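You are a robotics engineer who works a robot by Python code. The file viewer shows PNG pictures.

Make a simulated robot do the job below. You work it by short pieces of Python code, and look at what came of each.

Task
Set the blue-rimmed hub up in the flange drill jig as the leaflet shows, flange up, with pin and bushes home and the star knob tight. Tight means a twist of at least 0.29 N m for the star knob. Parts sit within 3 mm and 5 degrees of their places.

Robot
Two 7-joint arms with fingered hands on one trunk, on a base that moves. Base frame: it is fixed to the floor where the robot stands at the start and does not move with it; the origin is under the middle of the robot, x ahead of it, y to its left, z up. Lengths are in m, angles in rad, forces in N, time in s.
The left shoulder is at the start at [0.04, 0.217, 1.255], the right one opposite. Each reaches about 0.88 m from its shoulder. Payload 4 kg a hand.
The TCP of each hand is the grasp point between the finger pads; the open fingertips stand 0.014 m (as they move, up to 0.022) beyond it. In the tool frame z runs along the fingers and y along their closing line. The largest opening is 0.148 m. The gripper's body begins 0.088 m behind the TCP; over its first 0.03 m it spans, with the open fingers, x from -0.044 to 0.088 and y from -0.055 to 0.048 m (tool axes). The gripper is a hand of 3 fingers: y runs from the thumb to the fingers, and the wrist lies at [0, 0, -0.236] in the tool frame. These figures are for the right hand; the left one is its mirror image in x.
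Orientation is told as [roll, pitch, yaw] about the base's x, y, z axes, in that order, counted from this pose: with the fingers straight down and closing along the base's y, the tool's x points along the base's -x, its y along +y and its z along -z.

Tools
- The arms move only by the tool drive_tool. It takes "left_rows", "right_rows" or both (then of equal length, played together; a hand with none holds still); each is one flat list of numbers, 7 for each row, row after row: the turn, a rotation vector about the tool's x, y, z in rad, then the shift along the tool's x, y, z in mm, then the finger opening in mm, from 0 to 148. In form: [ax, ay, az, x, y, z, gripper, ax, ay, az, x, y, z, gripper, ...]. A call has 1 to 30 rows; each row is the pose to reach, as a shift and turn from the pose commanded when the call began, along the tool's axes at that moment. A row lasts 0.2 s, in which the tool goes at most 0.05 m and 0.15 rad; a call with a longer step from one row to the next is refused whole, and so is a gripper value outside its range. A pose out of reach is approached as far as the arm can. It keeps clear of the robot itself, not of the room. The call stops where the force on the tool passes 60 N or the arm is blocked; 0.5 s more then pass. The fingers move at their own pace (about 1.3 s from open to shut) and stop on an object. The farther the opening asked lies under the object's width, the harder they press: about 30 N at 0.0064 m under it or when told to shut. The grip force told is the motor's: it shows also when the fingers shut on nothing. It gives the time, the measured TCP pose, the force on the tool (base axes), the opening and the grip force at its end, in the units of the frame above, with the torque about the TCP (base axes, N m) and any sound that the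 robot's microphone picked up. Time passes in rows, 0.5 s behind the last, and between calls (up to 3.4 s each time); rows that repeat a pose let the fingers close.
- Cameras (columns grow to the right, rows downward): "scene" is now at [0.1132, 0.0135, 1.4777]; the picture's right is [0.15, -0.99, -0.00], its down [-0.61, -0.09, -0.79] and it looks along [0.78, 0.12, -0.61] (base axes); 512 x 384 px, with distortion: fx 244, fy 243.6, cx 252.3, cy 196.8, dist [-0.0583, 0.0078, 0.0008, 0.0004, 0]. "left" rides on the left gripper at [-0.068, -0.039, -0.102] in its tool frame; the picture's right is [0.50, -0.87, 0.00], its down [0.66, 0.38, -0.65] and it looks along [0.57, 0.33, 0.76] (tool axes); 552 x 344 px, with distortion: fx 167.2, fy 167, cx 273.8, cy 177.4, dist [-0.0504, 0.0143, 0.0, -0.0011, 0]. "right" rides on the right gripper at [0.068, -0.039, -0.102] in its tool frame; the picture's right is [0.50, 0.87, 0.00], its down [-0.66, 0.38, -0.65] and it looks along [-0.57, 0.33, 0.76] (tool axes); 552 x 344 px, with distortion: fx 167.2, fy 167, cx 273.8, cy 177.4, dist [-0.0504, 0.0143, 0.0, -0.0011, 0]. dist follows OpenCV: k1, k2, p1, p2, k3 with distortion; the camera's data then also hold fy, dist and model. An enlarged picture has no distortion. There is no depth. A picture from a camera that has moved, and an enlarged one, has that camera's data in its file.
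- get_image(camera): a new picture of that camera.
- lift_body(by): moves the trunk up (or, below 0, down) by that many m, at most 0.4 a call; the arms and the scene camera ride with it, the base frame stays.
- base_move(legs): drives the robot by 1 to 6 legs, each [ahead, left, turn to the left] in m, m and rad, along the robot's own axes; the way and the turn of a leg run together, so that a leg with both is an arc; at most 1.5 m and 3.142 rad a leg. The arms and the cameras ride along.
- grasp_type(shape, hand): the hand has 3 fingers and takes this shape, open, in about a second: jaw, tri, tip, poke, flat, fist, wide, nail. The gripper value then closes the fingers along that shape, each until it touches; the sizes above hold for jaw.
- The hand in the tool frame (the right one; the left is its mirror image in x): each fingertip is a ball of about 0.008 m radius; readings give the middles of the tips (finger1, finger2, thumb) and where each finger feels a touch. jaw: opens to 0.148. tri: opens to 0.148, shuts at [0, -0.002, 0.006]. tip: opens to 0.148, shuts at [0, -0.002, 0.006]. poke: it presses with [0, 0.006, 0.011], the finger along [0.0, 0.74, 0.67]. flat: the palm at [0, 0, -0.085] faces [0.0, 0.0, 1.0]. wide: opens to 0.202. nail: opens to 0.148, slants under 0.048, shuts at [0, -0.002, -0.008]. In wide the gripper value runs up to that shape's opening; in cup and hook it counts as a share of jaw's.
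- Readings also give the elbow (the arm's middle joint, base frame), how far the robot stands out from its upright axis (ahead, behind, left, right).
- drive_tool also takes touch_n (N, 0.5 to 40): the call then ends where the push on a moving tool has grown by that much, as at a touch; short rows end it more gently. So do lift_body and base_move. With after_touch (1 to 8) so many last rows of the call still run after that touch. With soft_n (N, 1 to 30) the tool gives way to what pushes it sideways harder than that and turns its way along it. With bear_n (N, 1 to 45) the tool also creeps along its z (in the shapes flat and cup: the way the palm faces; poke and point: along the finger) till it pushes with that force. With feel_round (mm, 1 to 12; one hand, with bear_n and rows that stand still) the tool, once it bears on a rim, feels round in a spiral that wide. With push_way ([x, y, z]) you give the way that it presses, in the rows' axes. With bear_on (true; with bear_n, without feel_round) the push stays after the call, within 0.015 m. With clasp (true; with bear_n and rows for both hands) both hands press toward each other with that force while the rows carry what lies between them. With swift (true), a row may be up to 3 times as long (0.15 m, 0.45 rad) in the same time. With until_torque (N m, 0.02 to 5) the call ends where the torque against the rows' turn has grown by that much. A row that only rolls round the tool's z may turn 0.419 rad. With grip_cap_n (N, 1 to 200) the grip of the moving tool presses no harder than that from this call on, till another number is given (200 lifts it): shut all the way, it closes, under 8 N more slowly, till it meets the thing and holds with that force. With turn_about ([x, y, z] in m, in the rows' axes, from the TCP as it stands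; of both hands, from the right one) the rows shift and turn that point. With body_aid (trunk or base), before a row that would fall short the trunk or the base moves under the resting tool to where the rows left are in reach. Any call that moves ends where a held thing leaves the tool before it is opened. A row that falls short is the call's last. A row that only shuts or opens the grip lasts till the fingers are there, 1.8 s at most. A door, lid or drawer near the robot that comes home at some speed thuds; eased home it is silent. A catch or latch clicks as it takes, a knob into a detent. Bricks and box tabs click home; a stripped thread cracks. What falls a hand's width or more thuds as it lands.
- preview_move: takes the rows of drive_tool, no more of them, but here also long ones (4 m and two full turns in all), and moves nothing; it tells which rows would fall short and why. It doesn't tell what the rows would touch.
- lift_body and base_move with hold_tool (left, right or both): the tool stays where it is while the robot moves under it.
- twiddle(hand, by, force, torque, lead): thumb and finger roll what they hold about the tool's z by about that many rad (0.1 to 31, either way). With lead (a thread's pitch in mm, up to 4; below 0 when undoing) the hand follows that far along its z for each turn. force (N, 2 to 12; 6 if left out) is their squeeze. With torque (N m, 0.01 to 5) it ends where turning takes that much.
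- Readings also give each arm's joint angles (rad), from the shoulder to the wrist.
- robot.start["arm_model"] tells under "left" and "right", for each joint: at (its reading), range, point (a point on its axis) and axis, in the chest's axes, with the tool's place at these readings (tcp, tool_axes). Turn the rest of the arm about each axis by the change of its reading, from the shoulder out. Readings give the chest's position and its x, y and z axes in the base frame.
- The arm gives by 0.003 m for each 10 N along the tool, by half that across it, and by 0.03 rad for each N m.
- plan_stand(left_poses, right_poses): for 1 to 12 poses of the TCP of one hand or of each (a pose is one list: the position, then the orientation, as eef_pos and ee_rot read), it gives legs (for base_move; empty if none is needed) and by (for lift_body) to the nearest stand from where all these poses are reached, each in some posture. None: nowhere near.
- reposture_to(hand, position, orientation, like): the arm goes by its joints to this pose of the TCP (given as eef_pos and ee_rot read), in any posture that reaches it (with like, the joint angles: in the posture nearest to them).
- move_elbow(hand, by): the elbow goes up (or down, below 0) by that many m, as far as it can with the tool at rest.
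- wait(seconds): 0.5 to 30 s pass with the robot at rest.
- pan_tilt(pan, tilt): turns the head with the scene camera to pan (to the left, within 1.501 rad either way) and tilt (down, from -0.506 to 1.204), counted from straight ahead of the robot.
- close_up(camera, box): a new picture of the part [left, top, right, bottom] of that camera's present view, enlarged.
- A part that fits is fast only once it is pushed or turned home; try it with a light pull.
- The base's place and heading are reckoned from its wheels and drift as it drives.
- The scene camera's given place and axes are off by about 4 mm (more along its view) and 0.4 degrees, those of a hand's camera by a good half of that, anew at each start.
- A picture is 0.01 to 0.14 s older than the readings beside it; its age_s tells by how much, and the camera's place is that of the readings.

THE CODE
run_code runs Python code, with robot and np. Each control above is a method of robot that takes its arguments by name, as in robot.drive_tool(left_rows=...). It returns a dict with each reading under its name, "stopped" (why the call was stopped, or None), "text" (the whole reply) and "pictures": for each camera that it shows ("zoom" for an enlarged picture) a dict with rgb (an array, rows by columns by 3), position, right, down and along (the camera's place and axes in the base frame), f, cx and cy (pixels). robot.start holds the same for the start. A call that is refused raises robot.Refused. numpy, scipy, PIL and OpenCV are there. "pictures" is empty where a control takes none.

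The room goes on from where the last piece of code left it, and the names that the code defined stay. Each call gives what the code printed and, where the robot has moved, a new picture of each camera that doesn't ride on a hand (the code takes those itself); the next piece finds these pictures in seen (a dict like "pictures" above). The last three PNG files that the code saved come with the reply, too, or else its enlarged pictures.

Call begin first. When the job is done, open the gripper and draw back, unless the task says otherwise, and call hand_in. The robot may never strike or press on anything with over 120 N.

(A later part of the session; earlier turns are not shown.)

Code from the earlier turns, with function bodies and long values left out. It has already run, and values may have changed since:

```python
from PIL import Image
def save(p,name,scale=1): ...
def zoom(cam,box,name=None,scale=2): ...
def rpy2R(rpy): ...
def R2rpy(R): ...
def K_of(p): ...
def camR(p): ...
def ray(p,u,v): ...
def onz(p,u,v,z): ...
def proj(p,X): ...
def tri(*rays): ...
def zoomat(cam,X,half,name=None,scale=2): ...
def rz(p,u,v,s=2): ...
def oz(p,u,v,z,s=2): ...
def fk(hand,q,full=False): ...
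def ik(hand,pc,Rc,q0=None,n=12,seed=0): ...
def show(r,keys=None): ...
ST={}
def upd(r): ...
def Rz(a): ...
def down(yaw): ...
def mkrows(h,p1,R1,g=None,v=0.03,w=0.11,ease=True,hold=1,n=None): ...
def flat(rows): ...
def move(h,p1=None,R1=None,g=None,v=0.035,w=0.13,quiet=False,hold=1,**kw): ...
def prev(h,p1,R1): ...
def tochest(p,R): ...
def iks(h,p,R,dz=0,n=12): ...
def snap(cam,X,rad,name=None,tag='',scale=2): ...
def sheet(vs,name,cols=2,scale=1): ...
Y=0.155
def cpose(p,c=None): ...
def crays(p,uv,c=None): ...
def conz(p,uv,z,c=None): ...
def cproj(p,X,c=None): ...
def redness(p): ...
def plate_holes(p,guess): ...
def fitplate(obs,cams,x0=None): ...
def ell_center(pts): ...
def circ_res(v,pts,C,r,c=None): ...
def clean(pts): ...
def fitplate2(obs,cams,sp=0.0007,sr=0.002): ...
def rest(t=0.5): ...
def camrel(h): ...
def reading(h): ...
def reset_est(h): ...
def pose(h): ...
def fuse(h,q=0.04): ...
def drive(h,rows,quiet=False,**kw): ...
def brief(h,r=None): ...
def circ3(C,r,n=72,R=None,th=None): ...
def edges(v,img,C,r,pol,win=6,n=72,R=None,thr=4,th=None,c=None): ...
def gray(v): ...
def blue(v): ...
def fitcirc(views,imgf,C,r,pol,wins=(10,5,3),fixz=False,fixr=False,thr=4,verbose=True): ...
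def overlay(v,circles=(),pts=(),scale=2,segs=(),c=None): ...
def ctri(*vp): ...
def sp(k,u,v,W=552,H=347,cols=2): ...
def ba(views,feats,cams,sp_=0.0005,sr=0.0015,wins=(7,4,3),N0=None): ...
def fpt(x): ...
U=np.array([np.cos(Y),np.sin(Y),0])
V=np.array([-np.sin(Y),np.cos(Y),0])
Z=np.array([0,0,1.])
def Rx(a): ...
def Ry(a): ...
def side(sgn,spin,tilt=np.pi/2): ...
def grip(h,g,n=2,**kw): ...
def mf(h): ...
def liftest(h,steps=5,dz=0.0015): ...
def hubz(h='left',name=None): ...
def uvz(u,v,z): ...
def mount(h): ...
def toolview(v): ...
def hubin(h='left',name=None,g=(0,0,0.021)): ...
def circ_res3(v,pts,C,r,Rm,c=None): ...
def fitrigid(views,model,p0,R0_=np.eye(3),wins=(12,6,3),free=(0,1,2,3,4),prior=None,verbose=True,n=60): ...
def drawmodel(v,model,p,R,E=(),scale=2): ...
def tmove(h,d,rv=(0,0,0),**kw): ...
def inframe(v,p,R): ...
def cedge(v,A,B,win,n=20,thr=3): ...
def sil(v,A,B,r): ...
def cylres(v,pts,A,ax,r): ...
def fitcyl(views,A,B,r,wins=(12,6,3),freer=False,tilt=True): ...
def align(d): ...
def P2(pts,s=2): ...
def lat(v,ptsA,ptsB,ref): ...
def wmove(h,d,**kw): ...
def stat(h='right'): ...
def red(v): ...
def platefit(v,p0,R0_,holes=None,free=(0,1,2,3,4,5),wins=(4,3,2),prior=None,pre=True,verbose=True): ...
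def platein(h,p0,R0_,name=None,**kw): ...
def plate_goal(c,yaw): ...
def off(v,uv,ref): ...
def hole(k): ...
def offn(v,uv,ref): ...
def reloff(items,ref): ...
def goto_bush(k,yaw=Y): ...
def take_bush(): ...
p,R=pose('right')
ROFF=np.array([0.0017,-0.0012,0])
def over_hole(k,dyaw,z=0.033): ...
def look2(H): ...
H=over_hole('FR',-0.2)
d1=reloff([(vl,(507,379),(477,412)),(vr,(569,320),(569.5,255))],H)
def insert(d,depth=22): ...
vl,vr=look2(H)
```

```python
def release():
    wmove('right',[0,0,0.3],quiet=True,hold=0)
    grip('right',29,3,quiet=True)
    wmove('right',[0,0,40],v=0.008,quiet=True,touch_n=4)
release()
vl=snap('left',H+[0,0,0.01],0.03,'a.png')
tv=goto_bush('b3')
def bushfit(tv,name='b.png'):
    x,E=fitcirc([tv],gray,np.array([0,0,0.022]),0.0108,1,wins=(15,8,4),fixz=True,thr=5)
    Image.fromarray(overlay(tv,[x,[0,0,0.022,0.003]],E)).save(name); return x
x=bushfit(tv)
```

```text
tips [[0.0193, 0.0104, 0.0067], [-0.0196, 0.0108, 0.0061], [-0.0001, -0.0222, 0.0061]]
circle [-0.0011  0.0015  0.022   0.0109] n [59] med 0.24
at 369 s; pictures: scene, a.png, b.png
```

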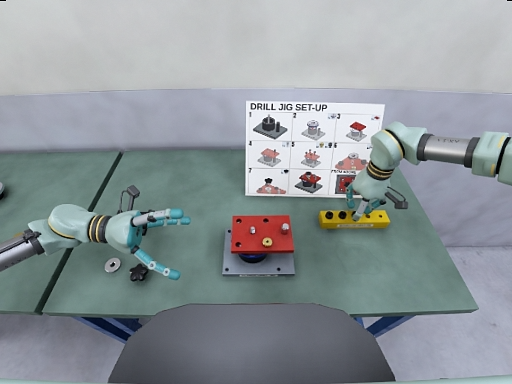

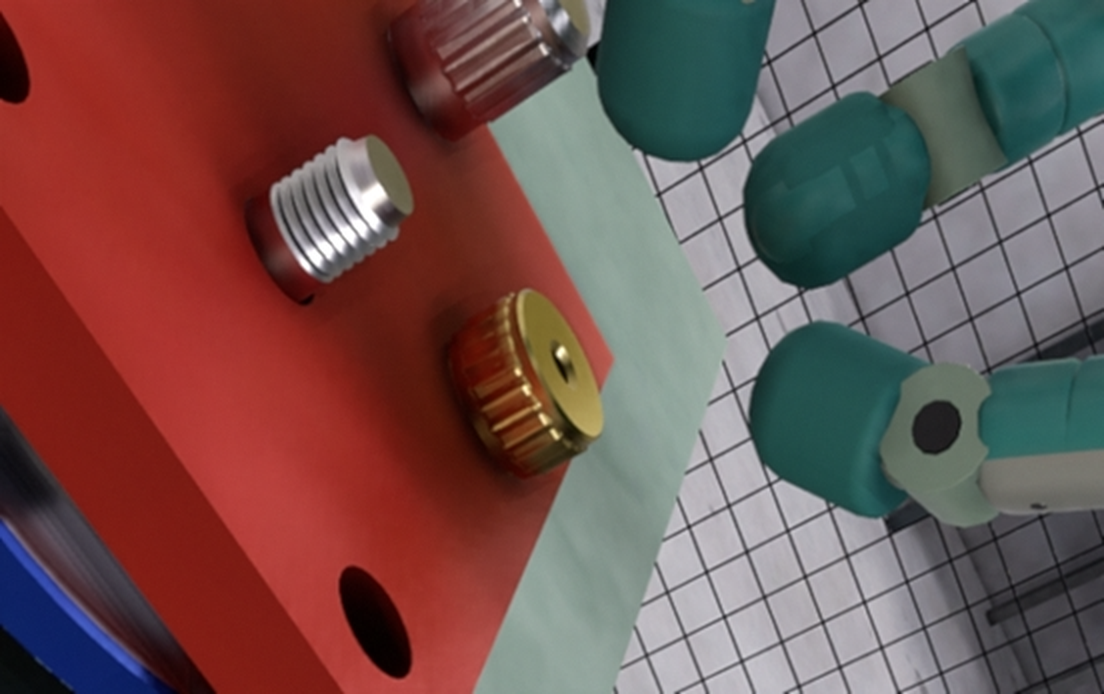

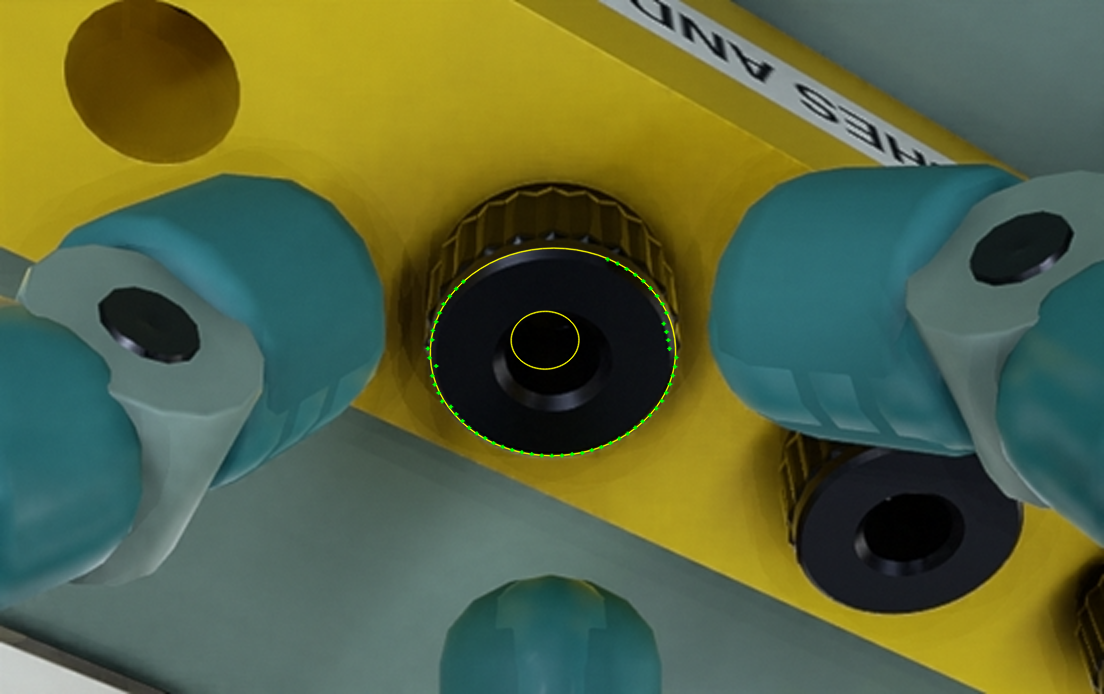

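```python
def down_on_bush(x):
    tmove('right',[x[0]*1000+0.1,x[1]*1000-0.3,13],v=0.005,touch_n=3,quiet=True)
    r=tmove('right',[0,0,10],v=0.001,touch_n=2)
    return r
r=down_on_bush(x)
assert r['stopped'] and ST['right_eef_pos'][2]<0.901
r=take_bush()
assert not r['stopped'] and 0.015<ST['right_width']<0.022
move('left',uvz(0.63,0.16,1.01),side(-1,0,1.4),quiet=True)
ROFF=np.array([0.0008,-0.0015,0])
H=over_hole('BR',0.4)
vl,vr=look2(H)
```

```text
right t 372.8 pos [ 0.7671 -0.1952  0.8972] est [ 0.7671 -0.1952  0.8972] rot [ 0.003 -0.001  0.156] F [0.3, 0.1, 0.8] T [0.0, 0.01, -0.01] w 0.0329 gf 0.0 | stop: stopped in row 9 (right hand): the force on the tool changed by as much as was asked; the commanded pose now lies on the row's line, as far along as the tool got
   > right_touch: [[0.0209, 0.0085, 0.0147], [-0.0217, 0.0091, 0.0148], -]
   > stopped in row 9 (right hand): the force on the tool changed by as much as was asked; the commanded pose now lies on the row's line, as far along as the tool got
right t 375.8 pos [ 0.7672 -0.1951  0.8977] est [ 0.7671 -0.1952  0.8977] rot [ 0.001 -0.001  0.156] F [-0.1, -0.3, -0.4] T [-0.01, 0.02, 0.05] w 0.0195 gf 11.2 | stop: None
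   > left_mean force: [-0.03, 0.18, 0.02]
   > right_mean force: [0.12, -0.24, 0.02]
   > right_touch: [[0.01, 0.0056, 0.0048], [-0.0079, 0.0044, 0.0052], [0.0008, -0.0123, 0.0053]]
   tips [[0.0134, 0.0084, 0.0053], [-0.0114, 0.0074, 0.0051], [-0.0003, -0.018, 0.0052]]
right t 379.2 pos [ 0.7681 -0.1954  0.9331] est [ 0.7672 -0.1951  0.9326] rot [ 0.003 -0.001  0.156] F [-0.1, -0.3, -0.7] T [-0.01, -0.02, 0.01] w 0.02 gf 12.3 | stop: None
   > left_mean force: [0.23, 0.15, 0.0]
   > right_mean force: [0.26, 0.12, -0.87]
   > right_touch: [[0.0102, 0.0044, 0.005], [-0.0083, 0.0053, 0.0056], [0.0011, -0.0131, 0.0046]]
right t 388.7 pos [0.6605 0.0645 0.9869] est [0.6604 0.064  0.9872] rot [-0.002  0.     0.553] F [0.6, 0.2, -0.1] T [-0.01, -0.01, -0.02] w 0.0193 gf 11.5 | stop: None
   > left_mean force: [0.1, -0.08, -0.07]
   > right_mean force: [-0.07, 0.07, -0.52]
   > right_touch: [[0.0101, 0.0053, 0.0047], [-0.0081, 0.0049, 0.0048], [0.0011, -0.0113, 0.0047]]
at 389 s; pictures: scene, a.png, b.png
```

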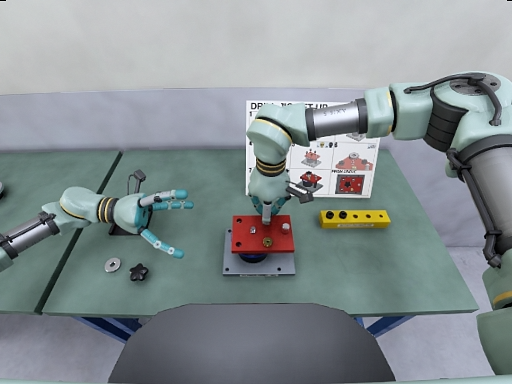

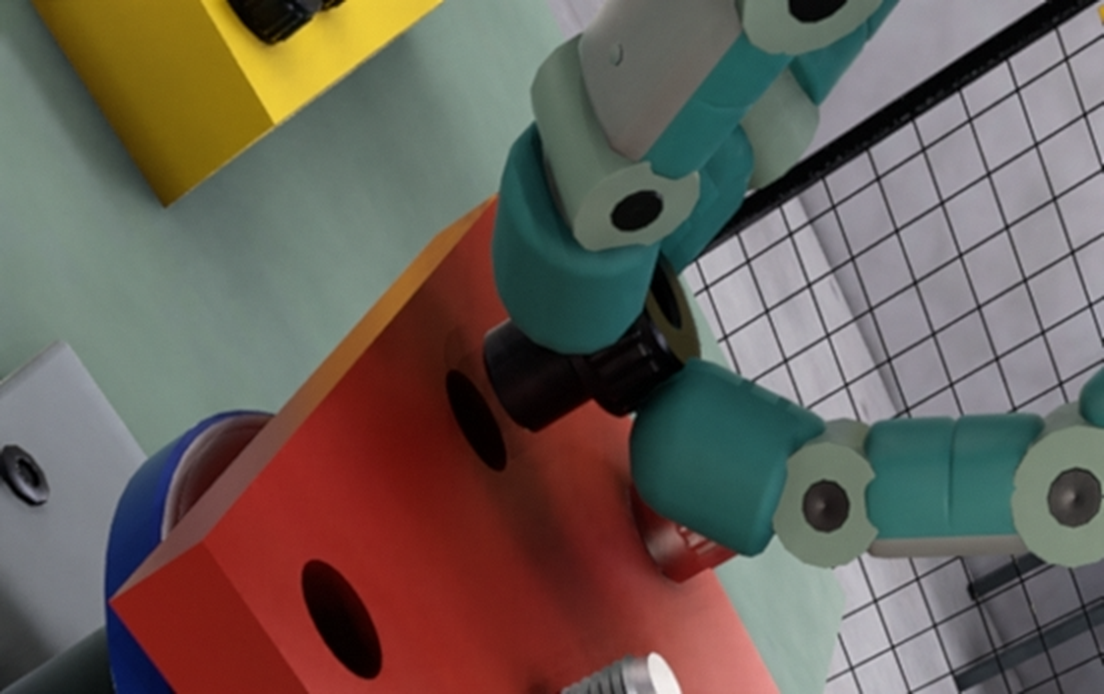

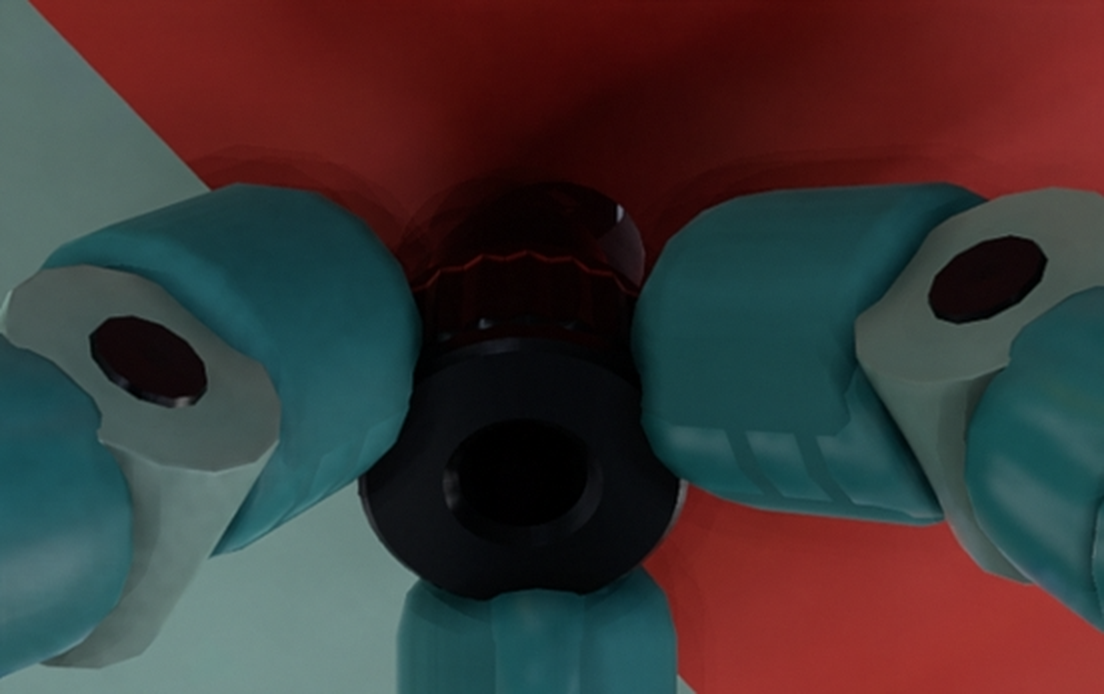

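```python
def bright(v,name,g=0.55): save({'rgb':(255*(v['rgb']/255.)**g)},name,2)
def look2(H):
    a=snap('left',H+[0,0,0.012],0.025); b=snap('right',H+[0,0,0.012],0.025); bright(a,'a.png',0.7); bright(b,'b.png'); return a,b
p,R=pose('right'); move('right',p+[0,0,0.003]-0.0015*U+0.001*V,down(Y+0.12),hold=3)
vl,vr=look2(H)
```

```text
right t 390.5 pos [0.6586 0.0637 0.9903] est [0.6587 0.0645 0.9902] rot [-0.006  0.003  0.28 ] F [0.2, 0.1, -0.2] T [0.03, 0.02, -0.01] w 0.0195 gf 12.0 | stop: None
   > left_mean force: [0.12, -0.3, 0.06]
   > right_mean force: [-0.14, 0.01, -0.34]
   > right_touch: [[0.0101, 0.0056, 0.0052], [-0.0075, 0.0058, 0.0044], [0.0012, -0.0115, 0.0048]]
at 390 s; pictures: scene, a.png, b.png
```

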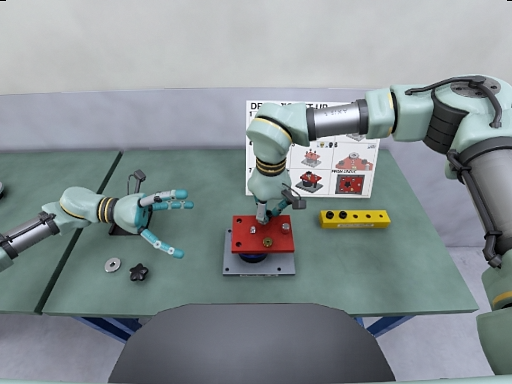

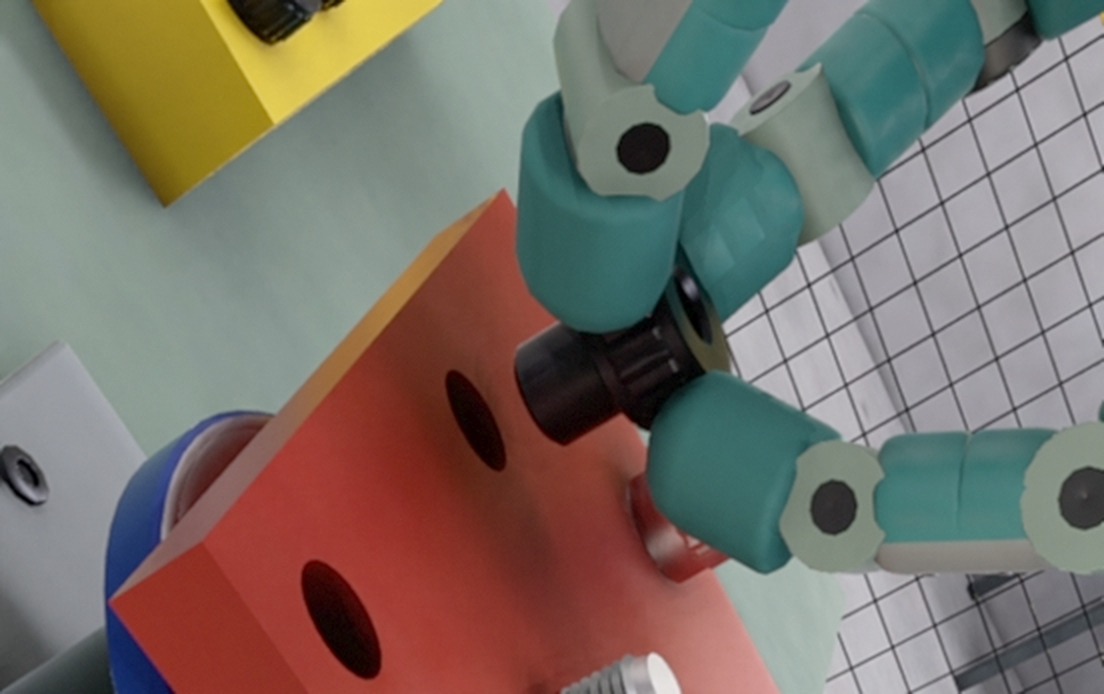

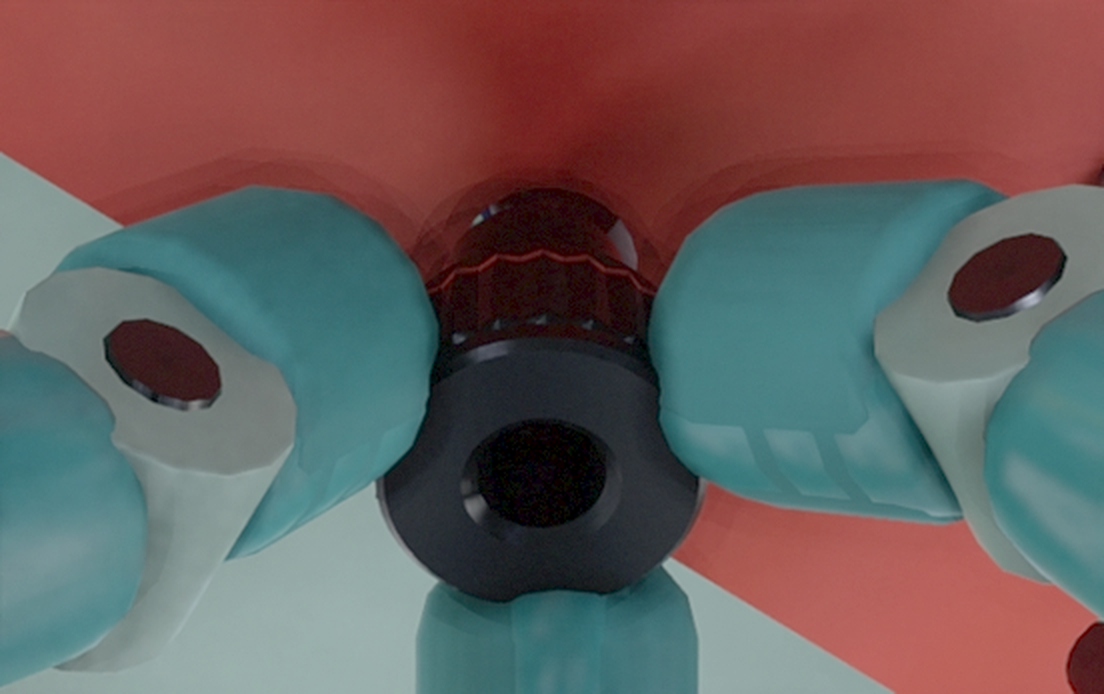

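```python
d1=reloff([(vl,(542.5,396.5),(477,420)),(vr,(541,300),(549,262))],H)
d2=reloff([(vl,(697,310),(477,420)),(vr,(541,482),(549,262))],H)
wmove('right',[-d1[0],-d1[1],-1.5],v=0.002,hold=3,touch_n=3)
vl,vr=look2(H)
```

```text
left n [ 0.99 -0.14] part-hole -1.96
right n [-0.61  0.79] part-hole -0.66
offset u,v [-2.37 -2.67]
left n [ 0.99 -0.15] part-hole -3.2
right n [-0.61  0.79] part-hole -0.77
offset u,v [-3.82 -3.92]
right t 392.3 pos [0.6621 0.0668 0.9892] est [0.6609 0.0674 0.9888] rot [-0.006  0.003  0.28 ] F [0.2, 0.6, -1.2] T [0.02, -0.01, -0.01] w 0.0191 gf 12.3 | stop: None
   > left_mean force: [-0.02, -0.06, -0.09]
   > right_mean force: [-0.17, -0.23, -0.4]
   > right_touch: [[0.0097, 0.0056, 0.0052], [-0.0077, 0.0048, 0.0041], [0.001, -0.012, 0.005]]
at 392 s; pictures: scene, a.png, b.png
```

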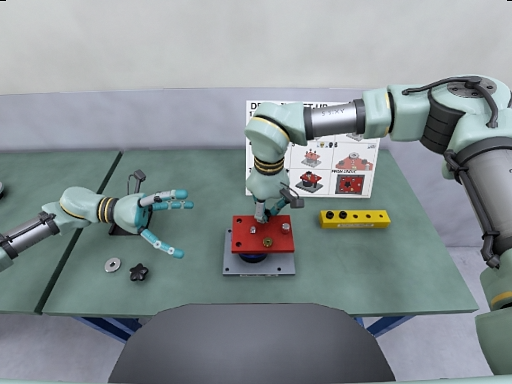

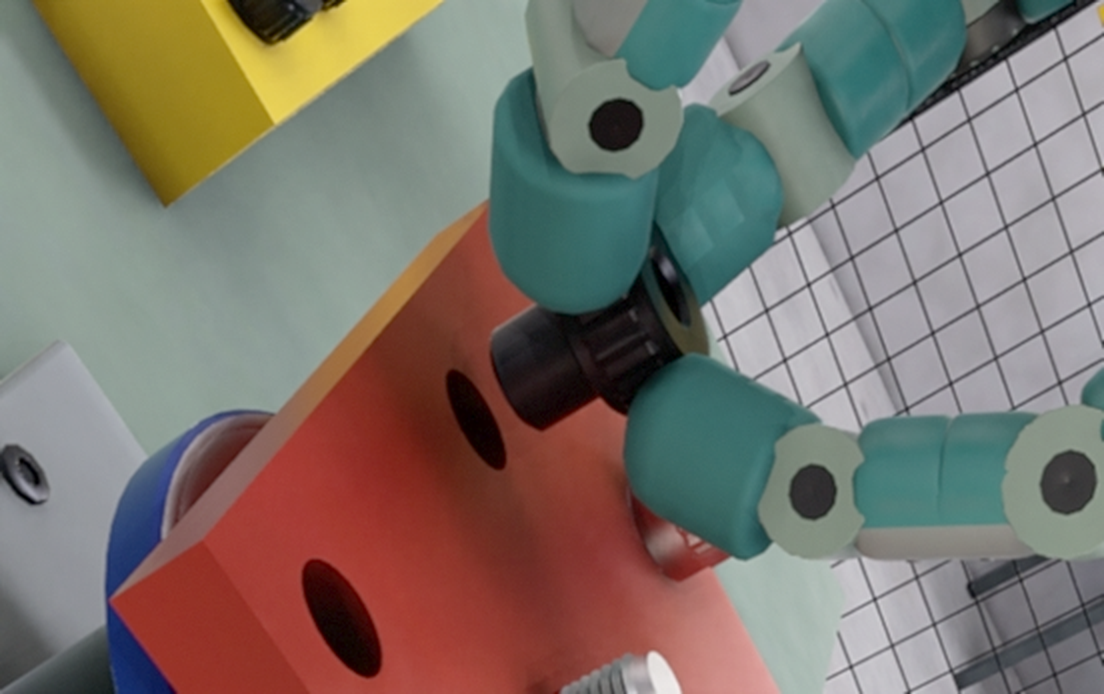

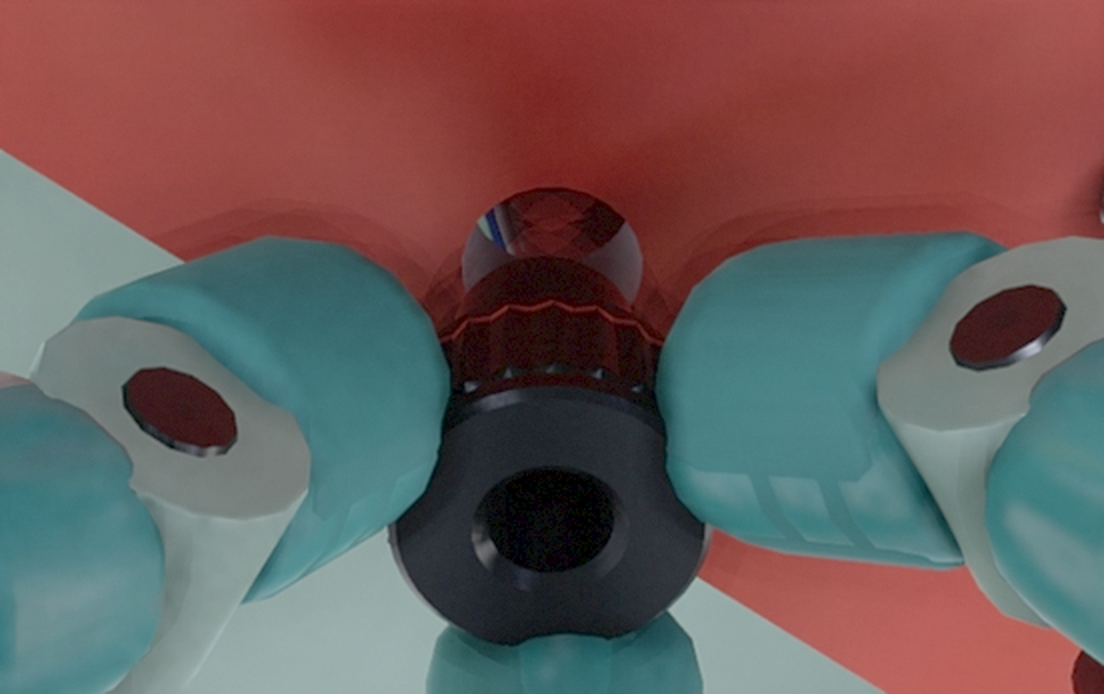

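```python
d1=reloff([(vl,(519,380.5),(477,419)),(vr,(549,320),(552,262))],H)
d2=reloff([(vl,(671,290),(477,419)),(vr,(550,528),(552,262))],H)
def straighten(d1,d2,L=24.,tipz=0.027,dz=-1.0,gain=1.0):
    t=(d2-d1)/L*gain; a=t[0]*U+t[1]*V+Z; Q=align(a)
    p,R=pose('right'); tip=p+R@[0,0,tipz]
    tip2=tip+(-d1[0]*U-d1[1]*V+dz*Z)/1000
    print('tilt',t); return move('right',tip2+Q@(p-tip),Q@R,v=0.002,w=0.03,hold=3,touch_n=3)
straighten(d1,d2,gain=0.8)
vl,vr=look2(H)
```

```text
left n [ 0.99 -0.13] part-hole 1.2
right n [-0.61  0.79] part-hole -0.27
offset u,v [1.3  0.66]
left n [ 0.99 -0.13] part-hole 0.4
right n [-0.61  0.79] part-hole -0.31
offset u,v [ 0.4  -0.08]
tilt [-0.0301 -0.0249]
right t 393.9 pos [0.6604 0.0678 0.9882] est [0.6604 0.0674 0.9878] rot [-0.021  0.035  0.276] F [0.8, 1.0, -1.0] T [-0.01, 0.0, 0.03] w 0.0192 gf 12.2 | stop: None
   > left_mean force: [0.1, -0.09, -0.18]
   > right_mean force: [-0.3, -0.04, -0.72]
   > right_touch: [[0.0087, 0.006, 0.0052], [-0.0077, 0.0052, 0.0046], [0.0012, -0.013, 0.0056]]
at 394 s; pictures: scene, a.png, b.png
```

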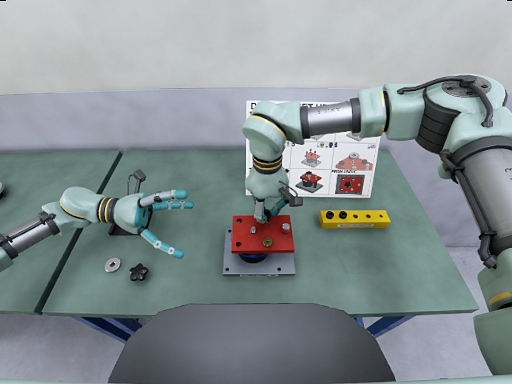

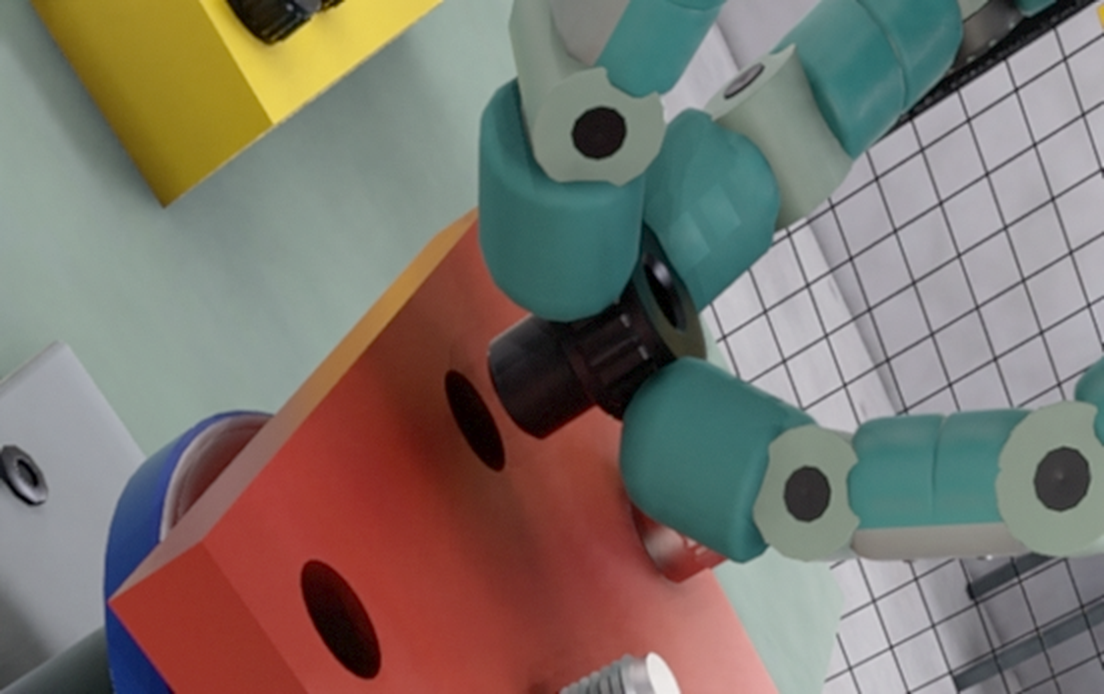

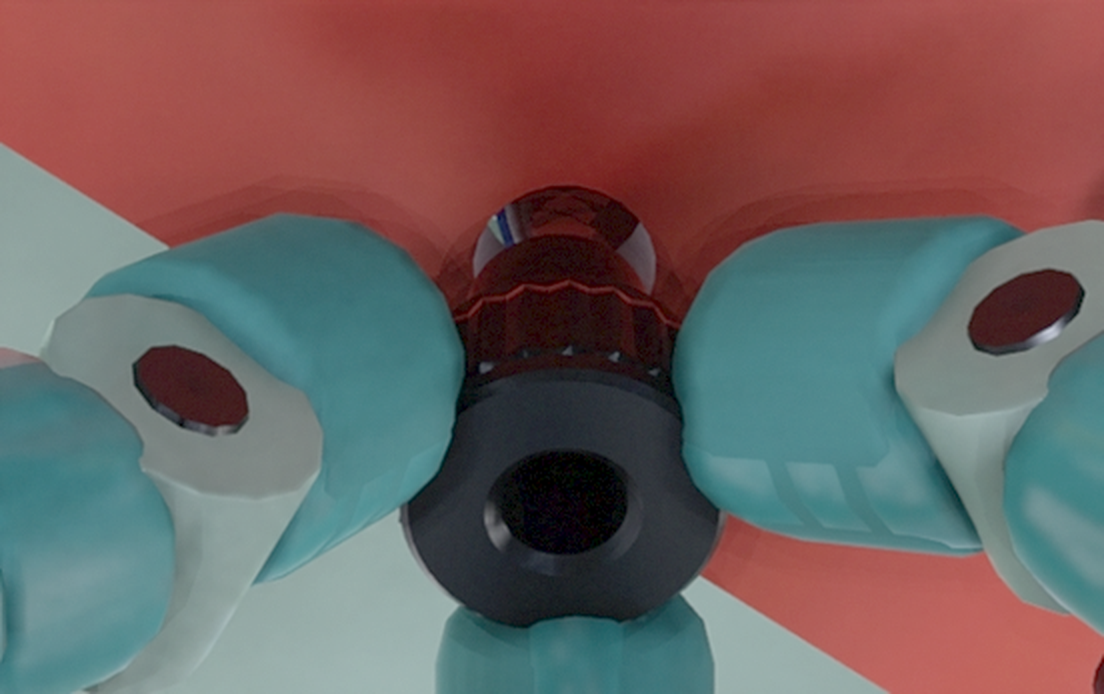

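```python
d1=reloff([(vl,(517,389),(475,420)),(vr,(562,300),(564,262))],H)
d2=reloff([(vl,(665,292),(475,420)),(vr,(563,512),(564,262))],H)
r=insert(d1)
vl,vr=look2(H)
```

```text
left n [ 0.99 -0.13] part-hole 0.41
right n [-0.61  0.79] part-hole -0.19
offset u,v [0.43 0.09]
left n [ 0.99 -0.13] part-hole 0.56
right n [-0.61  0.79] part-hole -0.29
offset u,v [0.58 0.08]
right t 399.7 pos [0.6611 0.0672 0.9684] est [0.6611 0.0672 0.9684] rot [-0.021  0.035  0.276] F [-0.7, -0.9, 2.4] T [0.01, 0.0, 0.0] w 0.0193 gf 11.8 | stop: stopped in row 20 (right hand): the force on the tool changed by as much as was asked; the commanded pose now lies on the row's line, as far along as the tool got
   > right_touch: [[0.0098, 0.0054, 0.0048], [-0.008, 0.006, 0.0057], [0.001, -0.0121, 0.005]]
   > stopped in row 20 (right hand): the force on the tool changed by as much as was asked; the commanded pose now lies on the row's line, as far along as the tool got
at 400 s; pictures: scene, a.png, b.png
```

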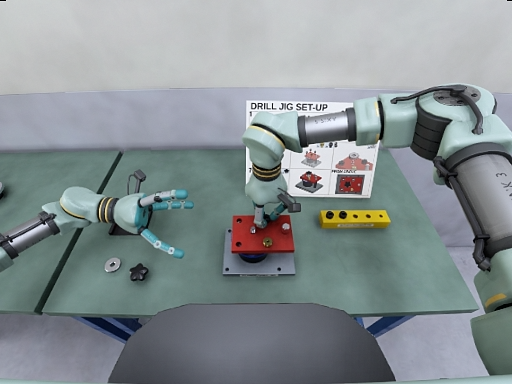

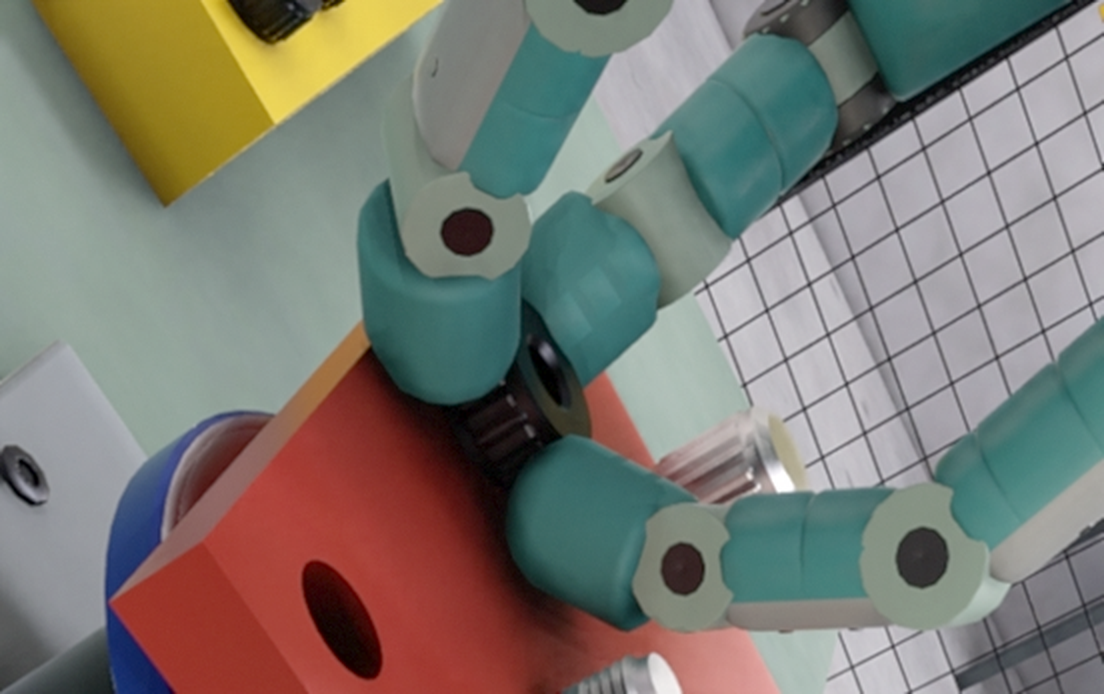

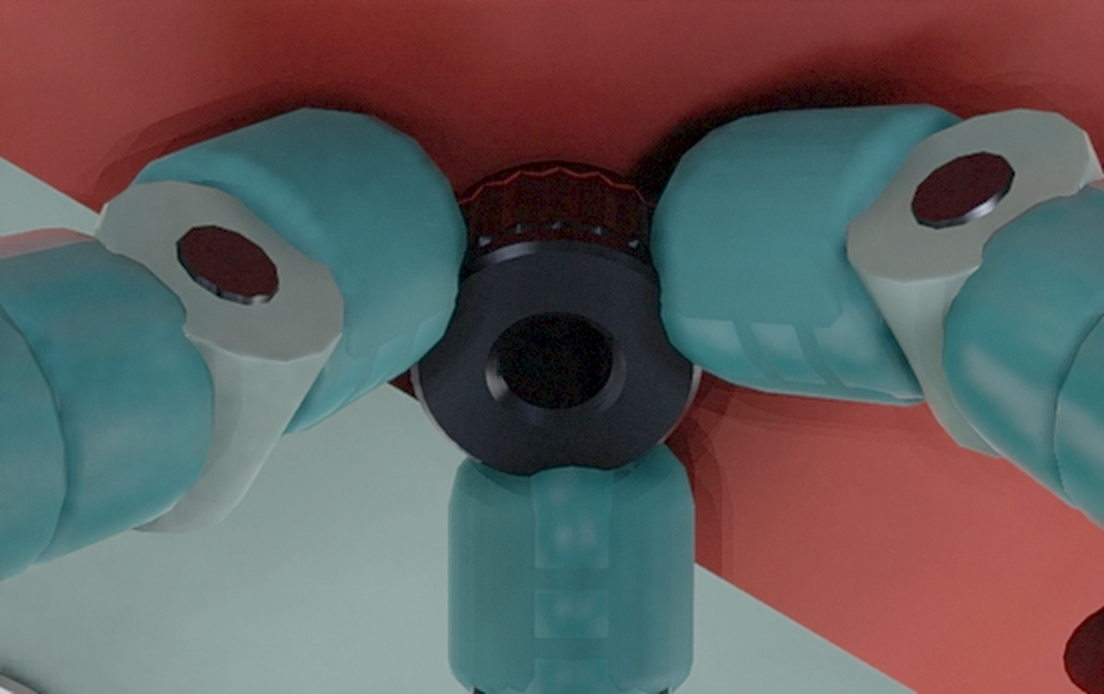

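```python
release()
vl=snap('left',H+[0,0,0.01],0.03,'c.png')
tv=goto_bush('b2'); x=bushfit(tv)
r=down_on_bush(x+[0.0004,-0.0008,0,0])
assert r['stopped'] and ST['right_eef_pos'][2]<0.901
r=take_bush()
assert not r['stopped'] and 0.015<ST['right_width']<0.022
move('left',uvz(0.62,0.20,1.01),side(-1,0,1.4),quiet=True)
ROFF=np.array([0.0005,0.0,0])
H=over_hole('BL',-0.2,z=0.034)
vl,vr=look2(H)
```

```text
tips [[0.0196, 0.0108, 0.006], [-0.0171, 0.011, 0.0058], [-0.0005, -0.0208, 0.0061]]
circle [-0.0021  0.0017  0.022   0.011 ] n [60] med 0.24
right t 412.9 pos [ 0.7629 -0.1572  0.8971] est [ 0.7629 -0.1572  0.8971] rot [-0.001  0.     0.158] F [-0.4, -0.6, 1.4] T [0.01, -0.02, 0.0] w 0.033 gf 0.1 | stop: stopped in row 9 (right hand): the force on the tool changed by as much as was asked; the commanded pose now lies on the row's line, as far along as the tool got
   > right_touch: [-, [-0.0181, 0.0127, 0.0152], -]
   > stopped in row 9 (right hand): the force on the tool changed by as much as was asked; the commanded pose now lies on the row's line, as far along as the tool got
right t 415.5 pos [ 0.7607 -0.1579  0.8981] est [ 0.7614 -0.1577  0.8978] rot [-0.001  0.     0.158] F [0.5, -0.8, -0.9] T [0.01, 0.0, 0.01] w 0.0183 gf 12.2 | stop: None
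   > left_mean force: [-0.05, 0.02, -0.1]
   > right_mean force: [0.0, -0.09, 0.39]
   > right_touch: [[0.01, 0.0055, 0.0063], [-0.0099, 0.0044, 0.0053], [0.0015, -0.011, 0.0051]]
   tips [[0.0148, 0.0092, 0.0052], [-0.0127, 0.0071, 0.0048], [0.0001, -0.0163, 0.0045]]
right t 418.9 pos [ 0.7619 -0.1571  0.9326] est [ 0.7617 -0.1573  0.9328] rot [-0.001  0.     0.158] F [-0.4, 0.1, -0.3] T [0.0, -0.04, 0.01] w 0.0184 gf 12.0 | stop: None
   > left_mean force: [-0.04, 0.13, 0.02]
   > right_mean force: [0.01, -0.22, -0.64]
   > right_touch: [[0.0105, 0.0052, 0.0061], [-0.0083, 0.004, 0.0053], [0.0012, -0.0112, 0.0046]]
right t 428.2 pos [0.652  0.136  0.9895] est [0.6501 0.1348 0.9885] rot [ 0.    -0.004 -0.05 ] F [-1.2, -0.7, -0.3] T [-0.01, 0.02, 0.0] w 0.0185 gf 11.9 | stop: None
   > left_mean force: [-0.32, 0.1, -0.3]
   > right_mean force: [0.32, 0.09, -0.21]
   > right_touch: [[0.0099, 0.0049, 0.0063], [-0.008, 0.0041, 0.0058], [0.0017, -0.0107, 0.0046]]
at 428 s; pictures: scene, c.png, a.png, b.png
```

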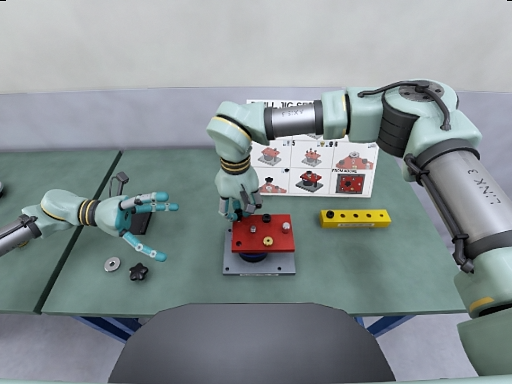

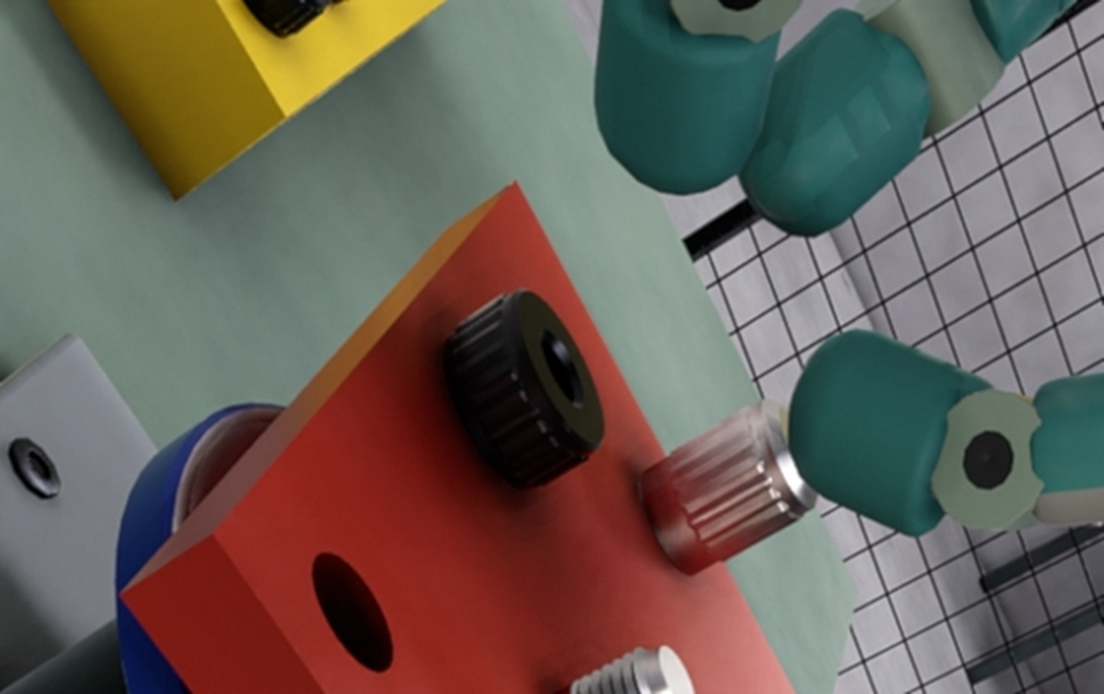

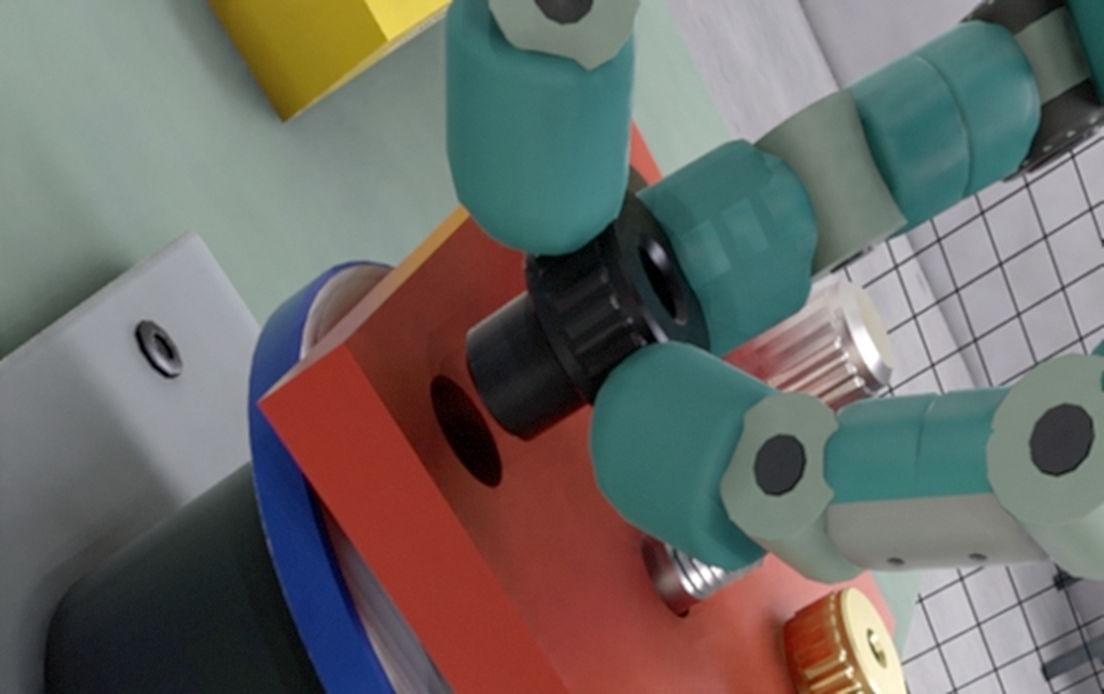

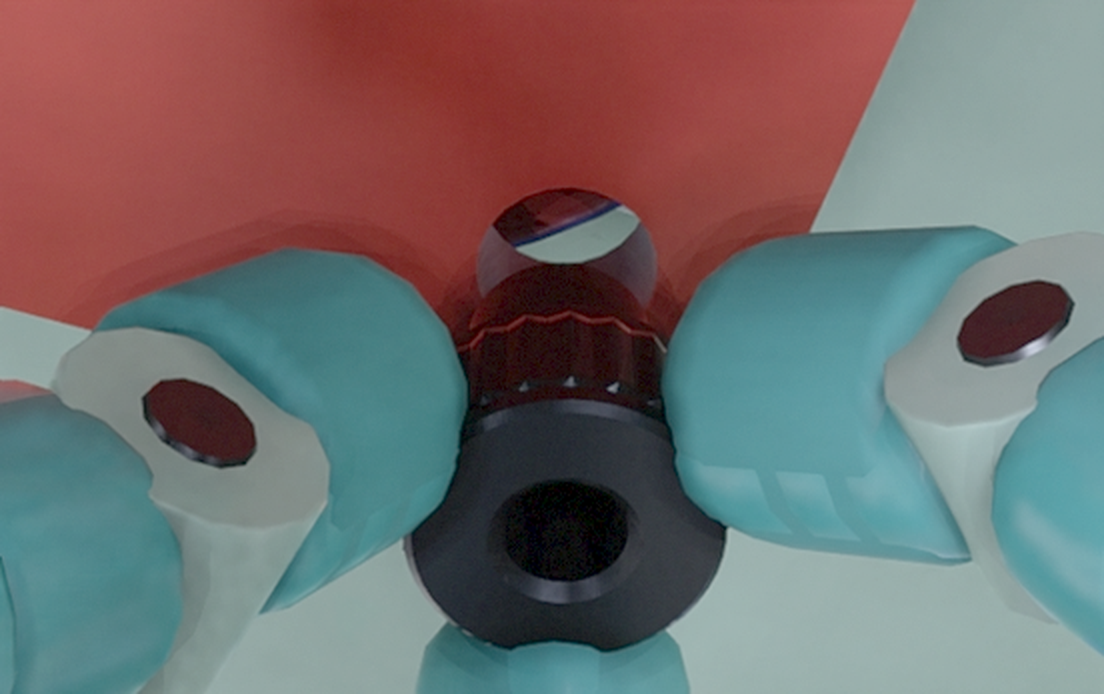

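```python
d1=reloff([(vl,(498.5,385.5),(466,431)),(vr,(563,330),(566,265))],H)
d2=reloff([(vl,(664,279),(466,431)),(vr,(566,541),(566,265))],H)
straighten(d1,d2,gain=0.7,dz=-1.5)
vl,vr=look2(H)
```

```text
left n [ 0.99 -0.11] part-hole 2.24
right n [-0.34  0.94] part-hole -0.34
offset u,v [2.3  0.46]
left n [ 0.99 -0.11] part-hole 1.88
right n [-0.34  0.94] part-hole -0.42
offset u,v [1.92 0.24]
tilt [-0.011  -0.0064]
right t 429.4 pos [0.6502 0.1342 0.9885] est [0.6486 0.1342 0.9873] rot [-0.002  0.007 -0.051] F [1.6, 1.2, -0.6] T [0.01, 0.0, 0.04] w 0.0185 gf 12.1 | stop: None
   > left_mean force: [-0.06, 0.01, 0.01]
   > right_mean force: [0.04, 0.02, -0.58]
   > right_touch: [[0.0103, 0.0047, 0.0051], [-0.0094, 0.0045, 0.0069], [0.0006, -0.0108, 0.0054]]
at 429 s; pictures: scene, a.png, b.png
```

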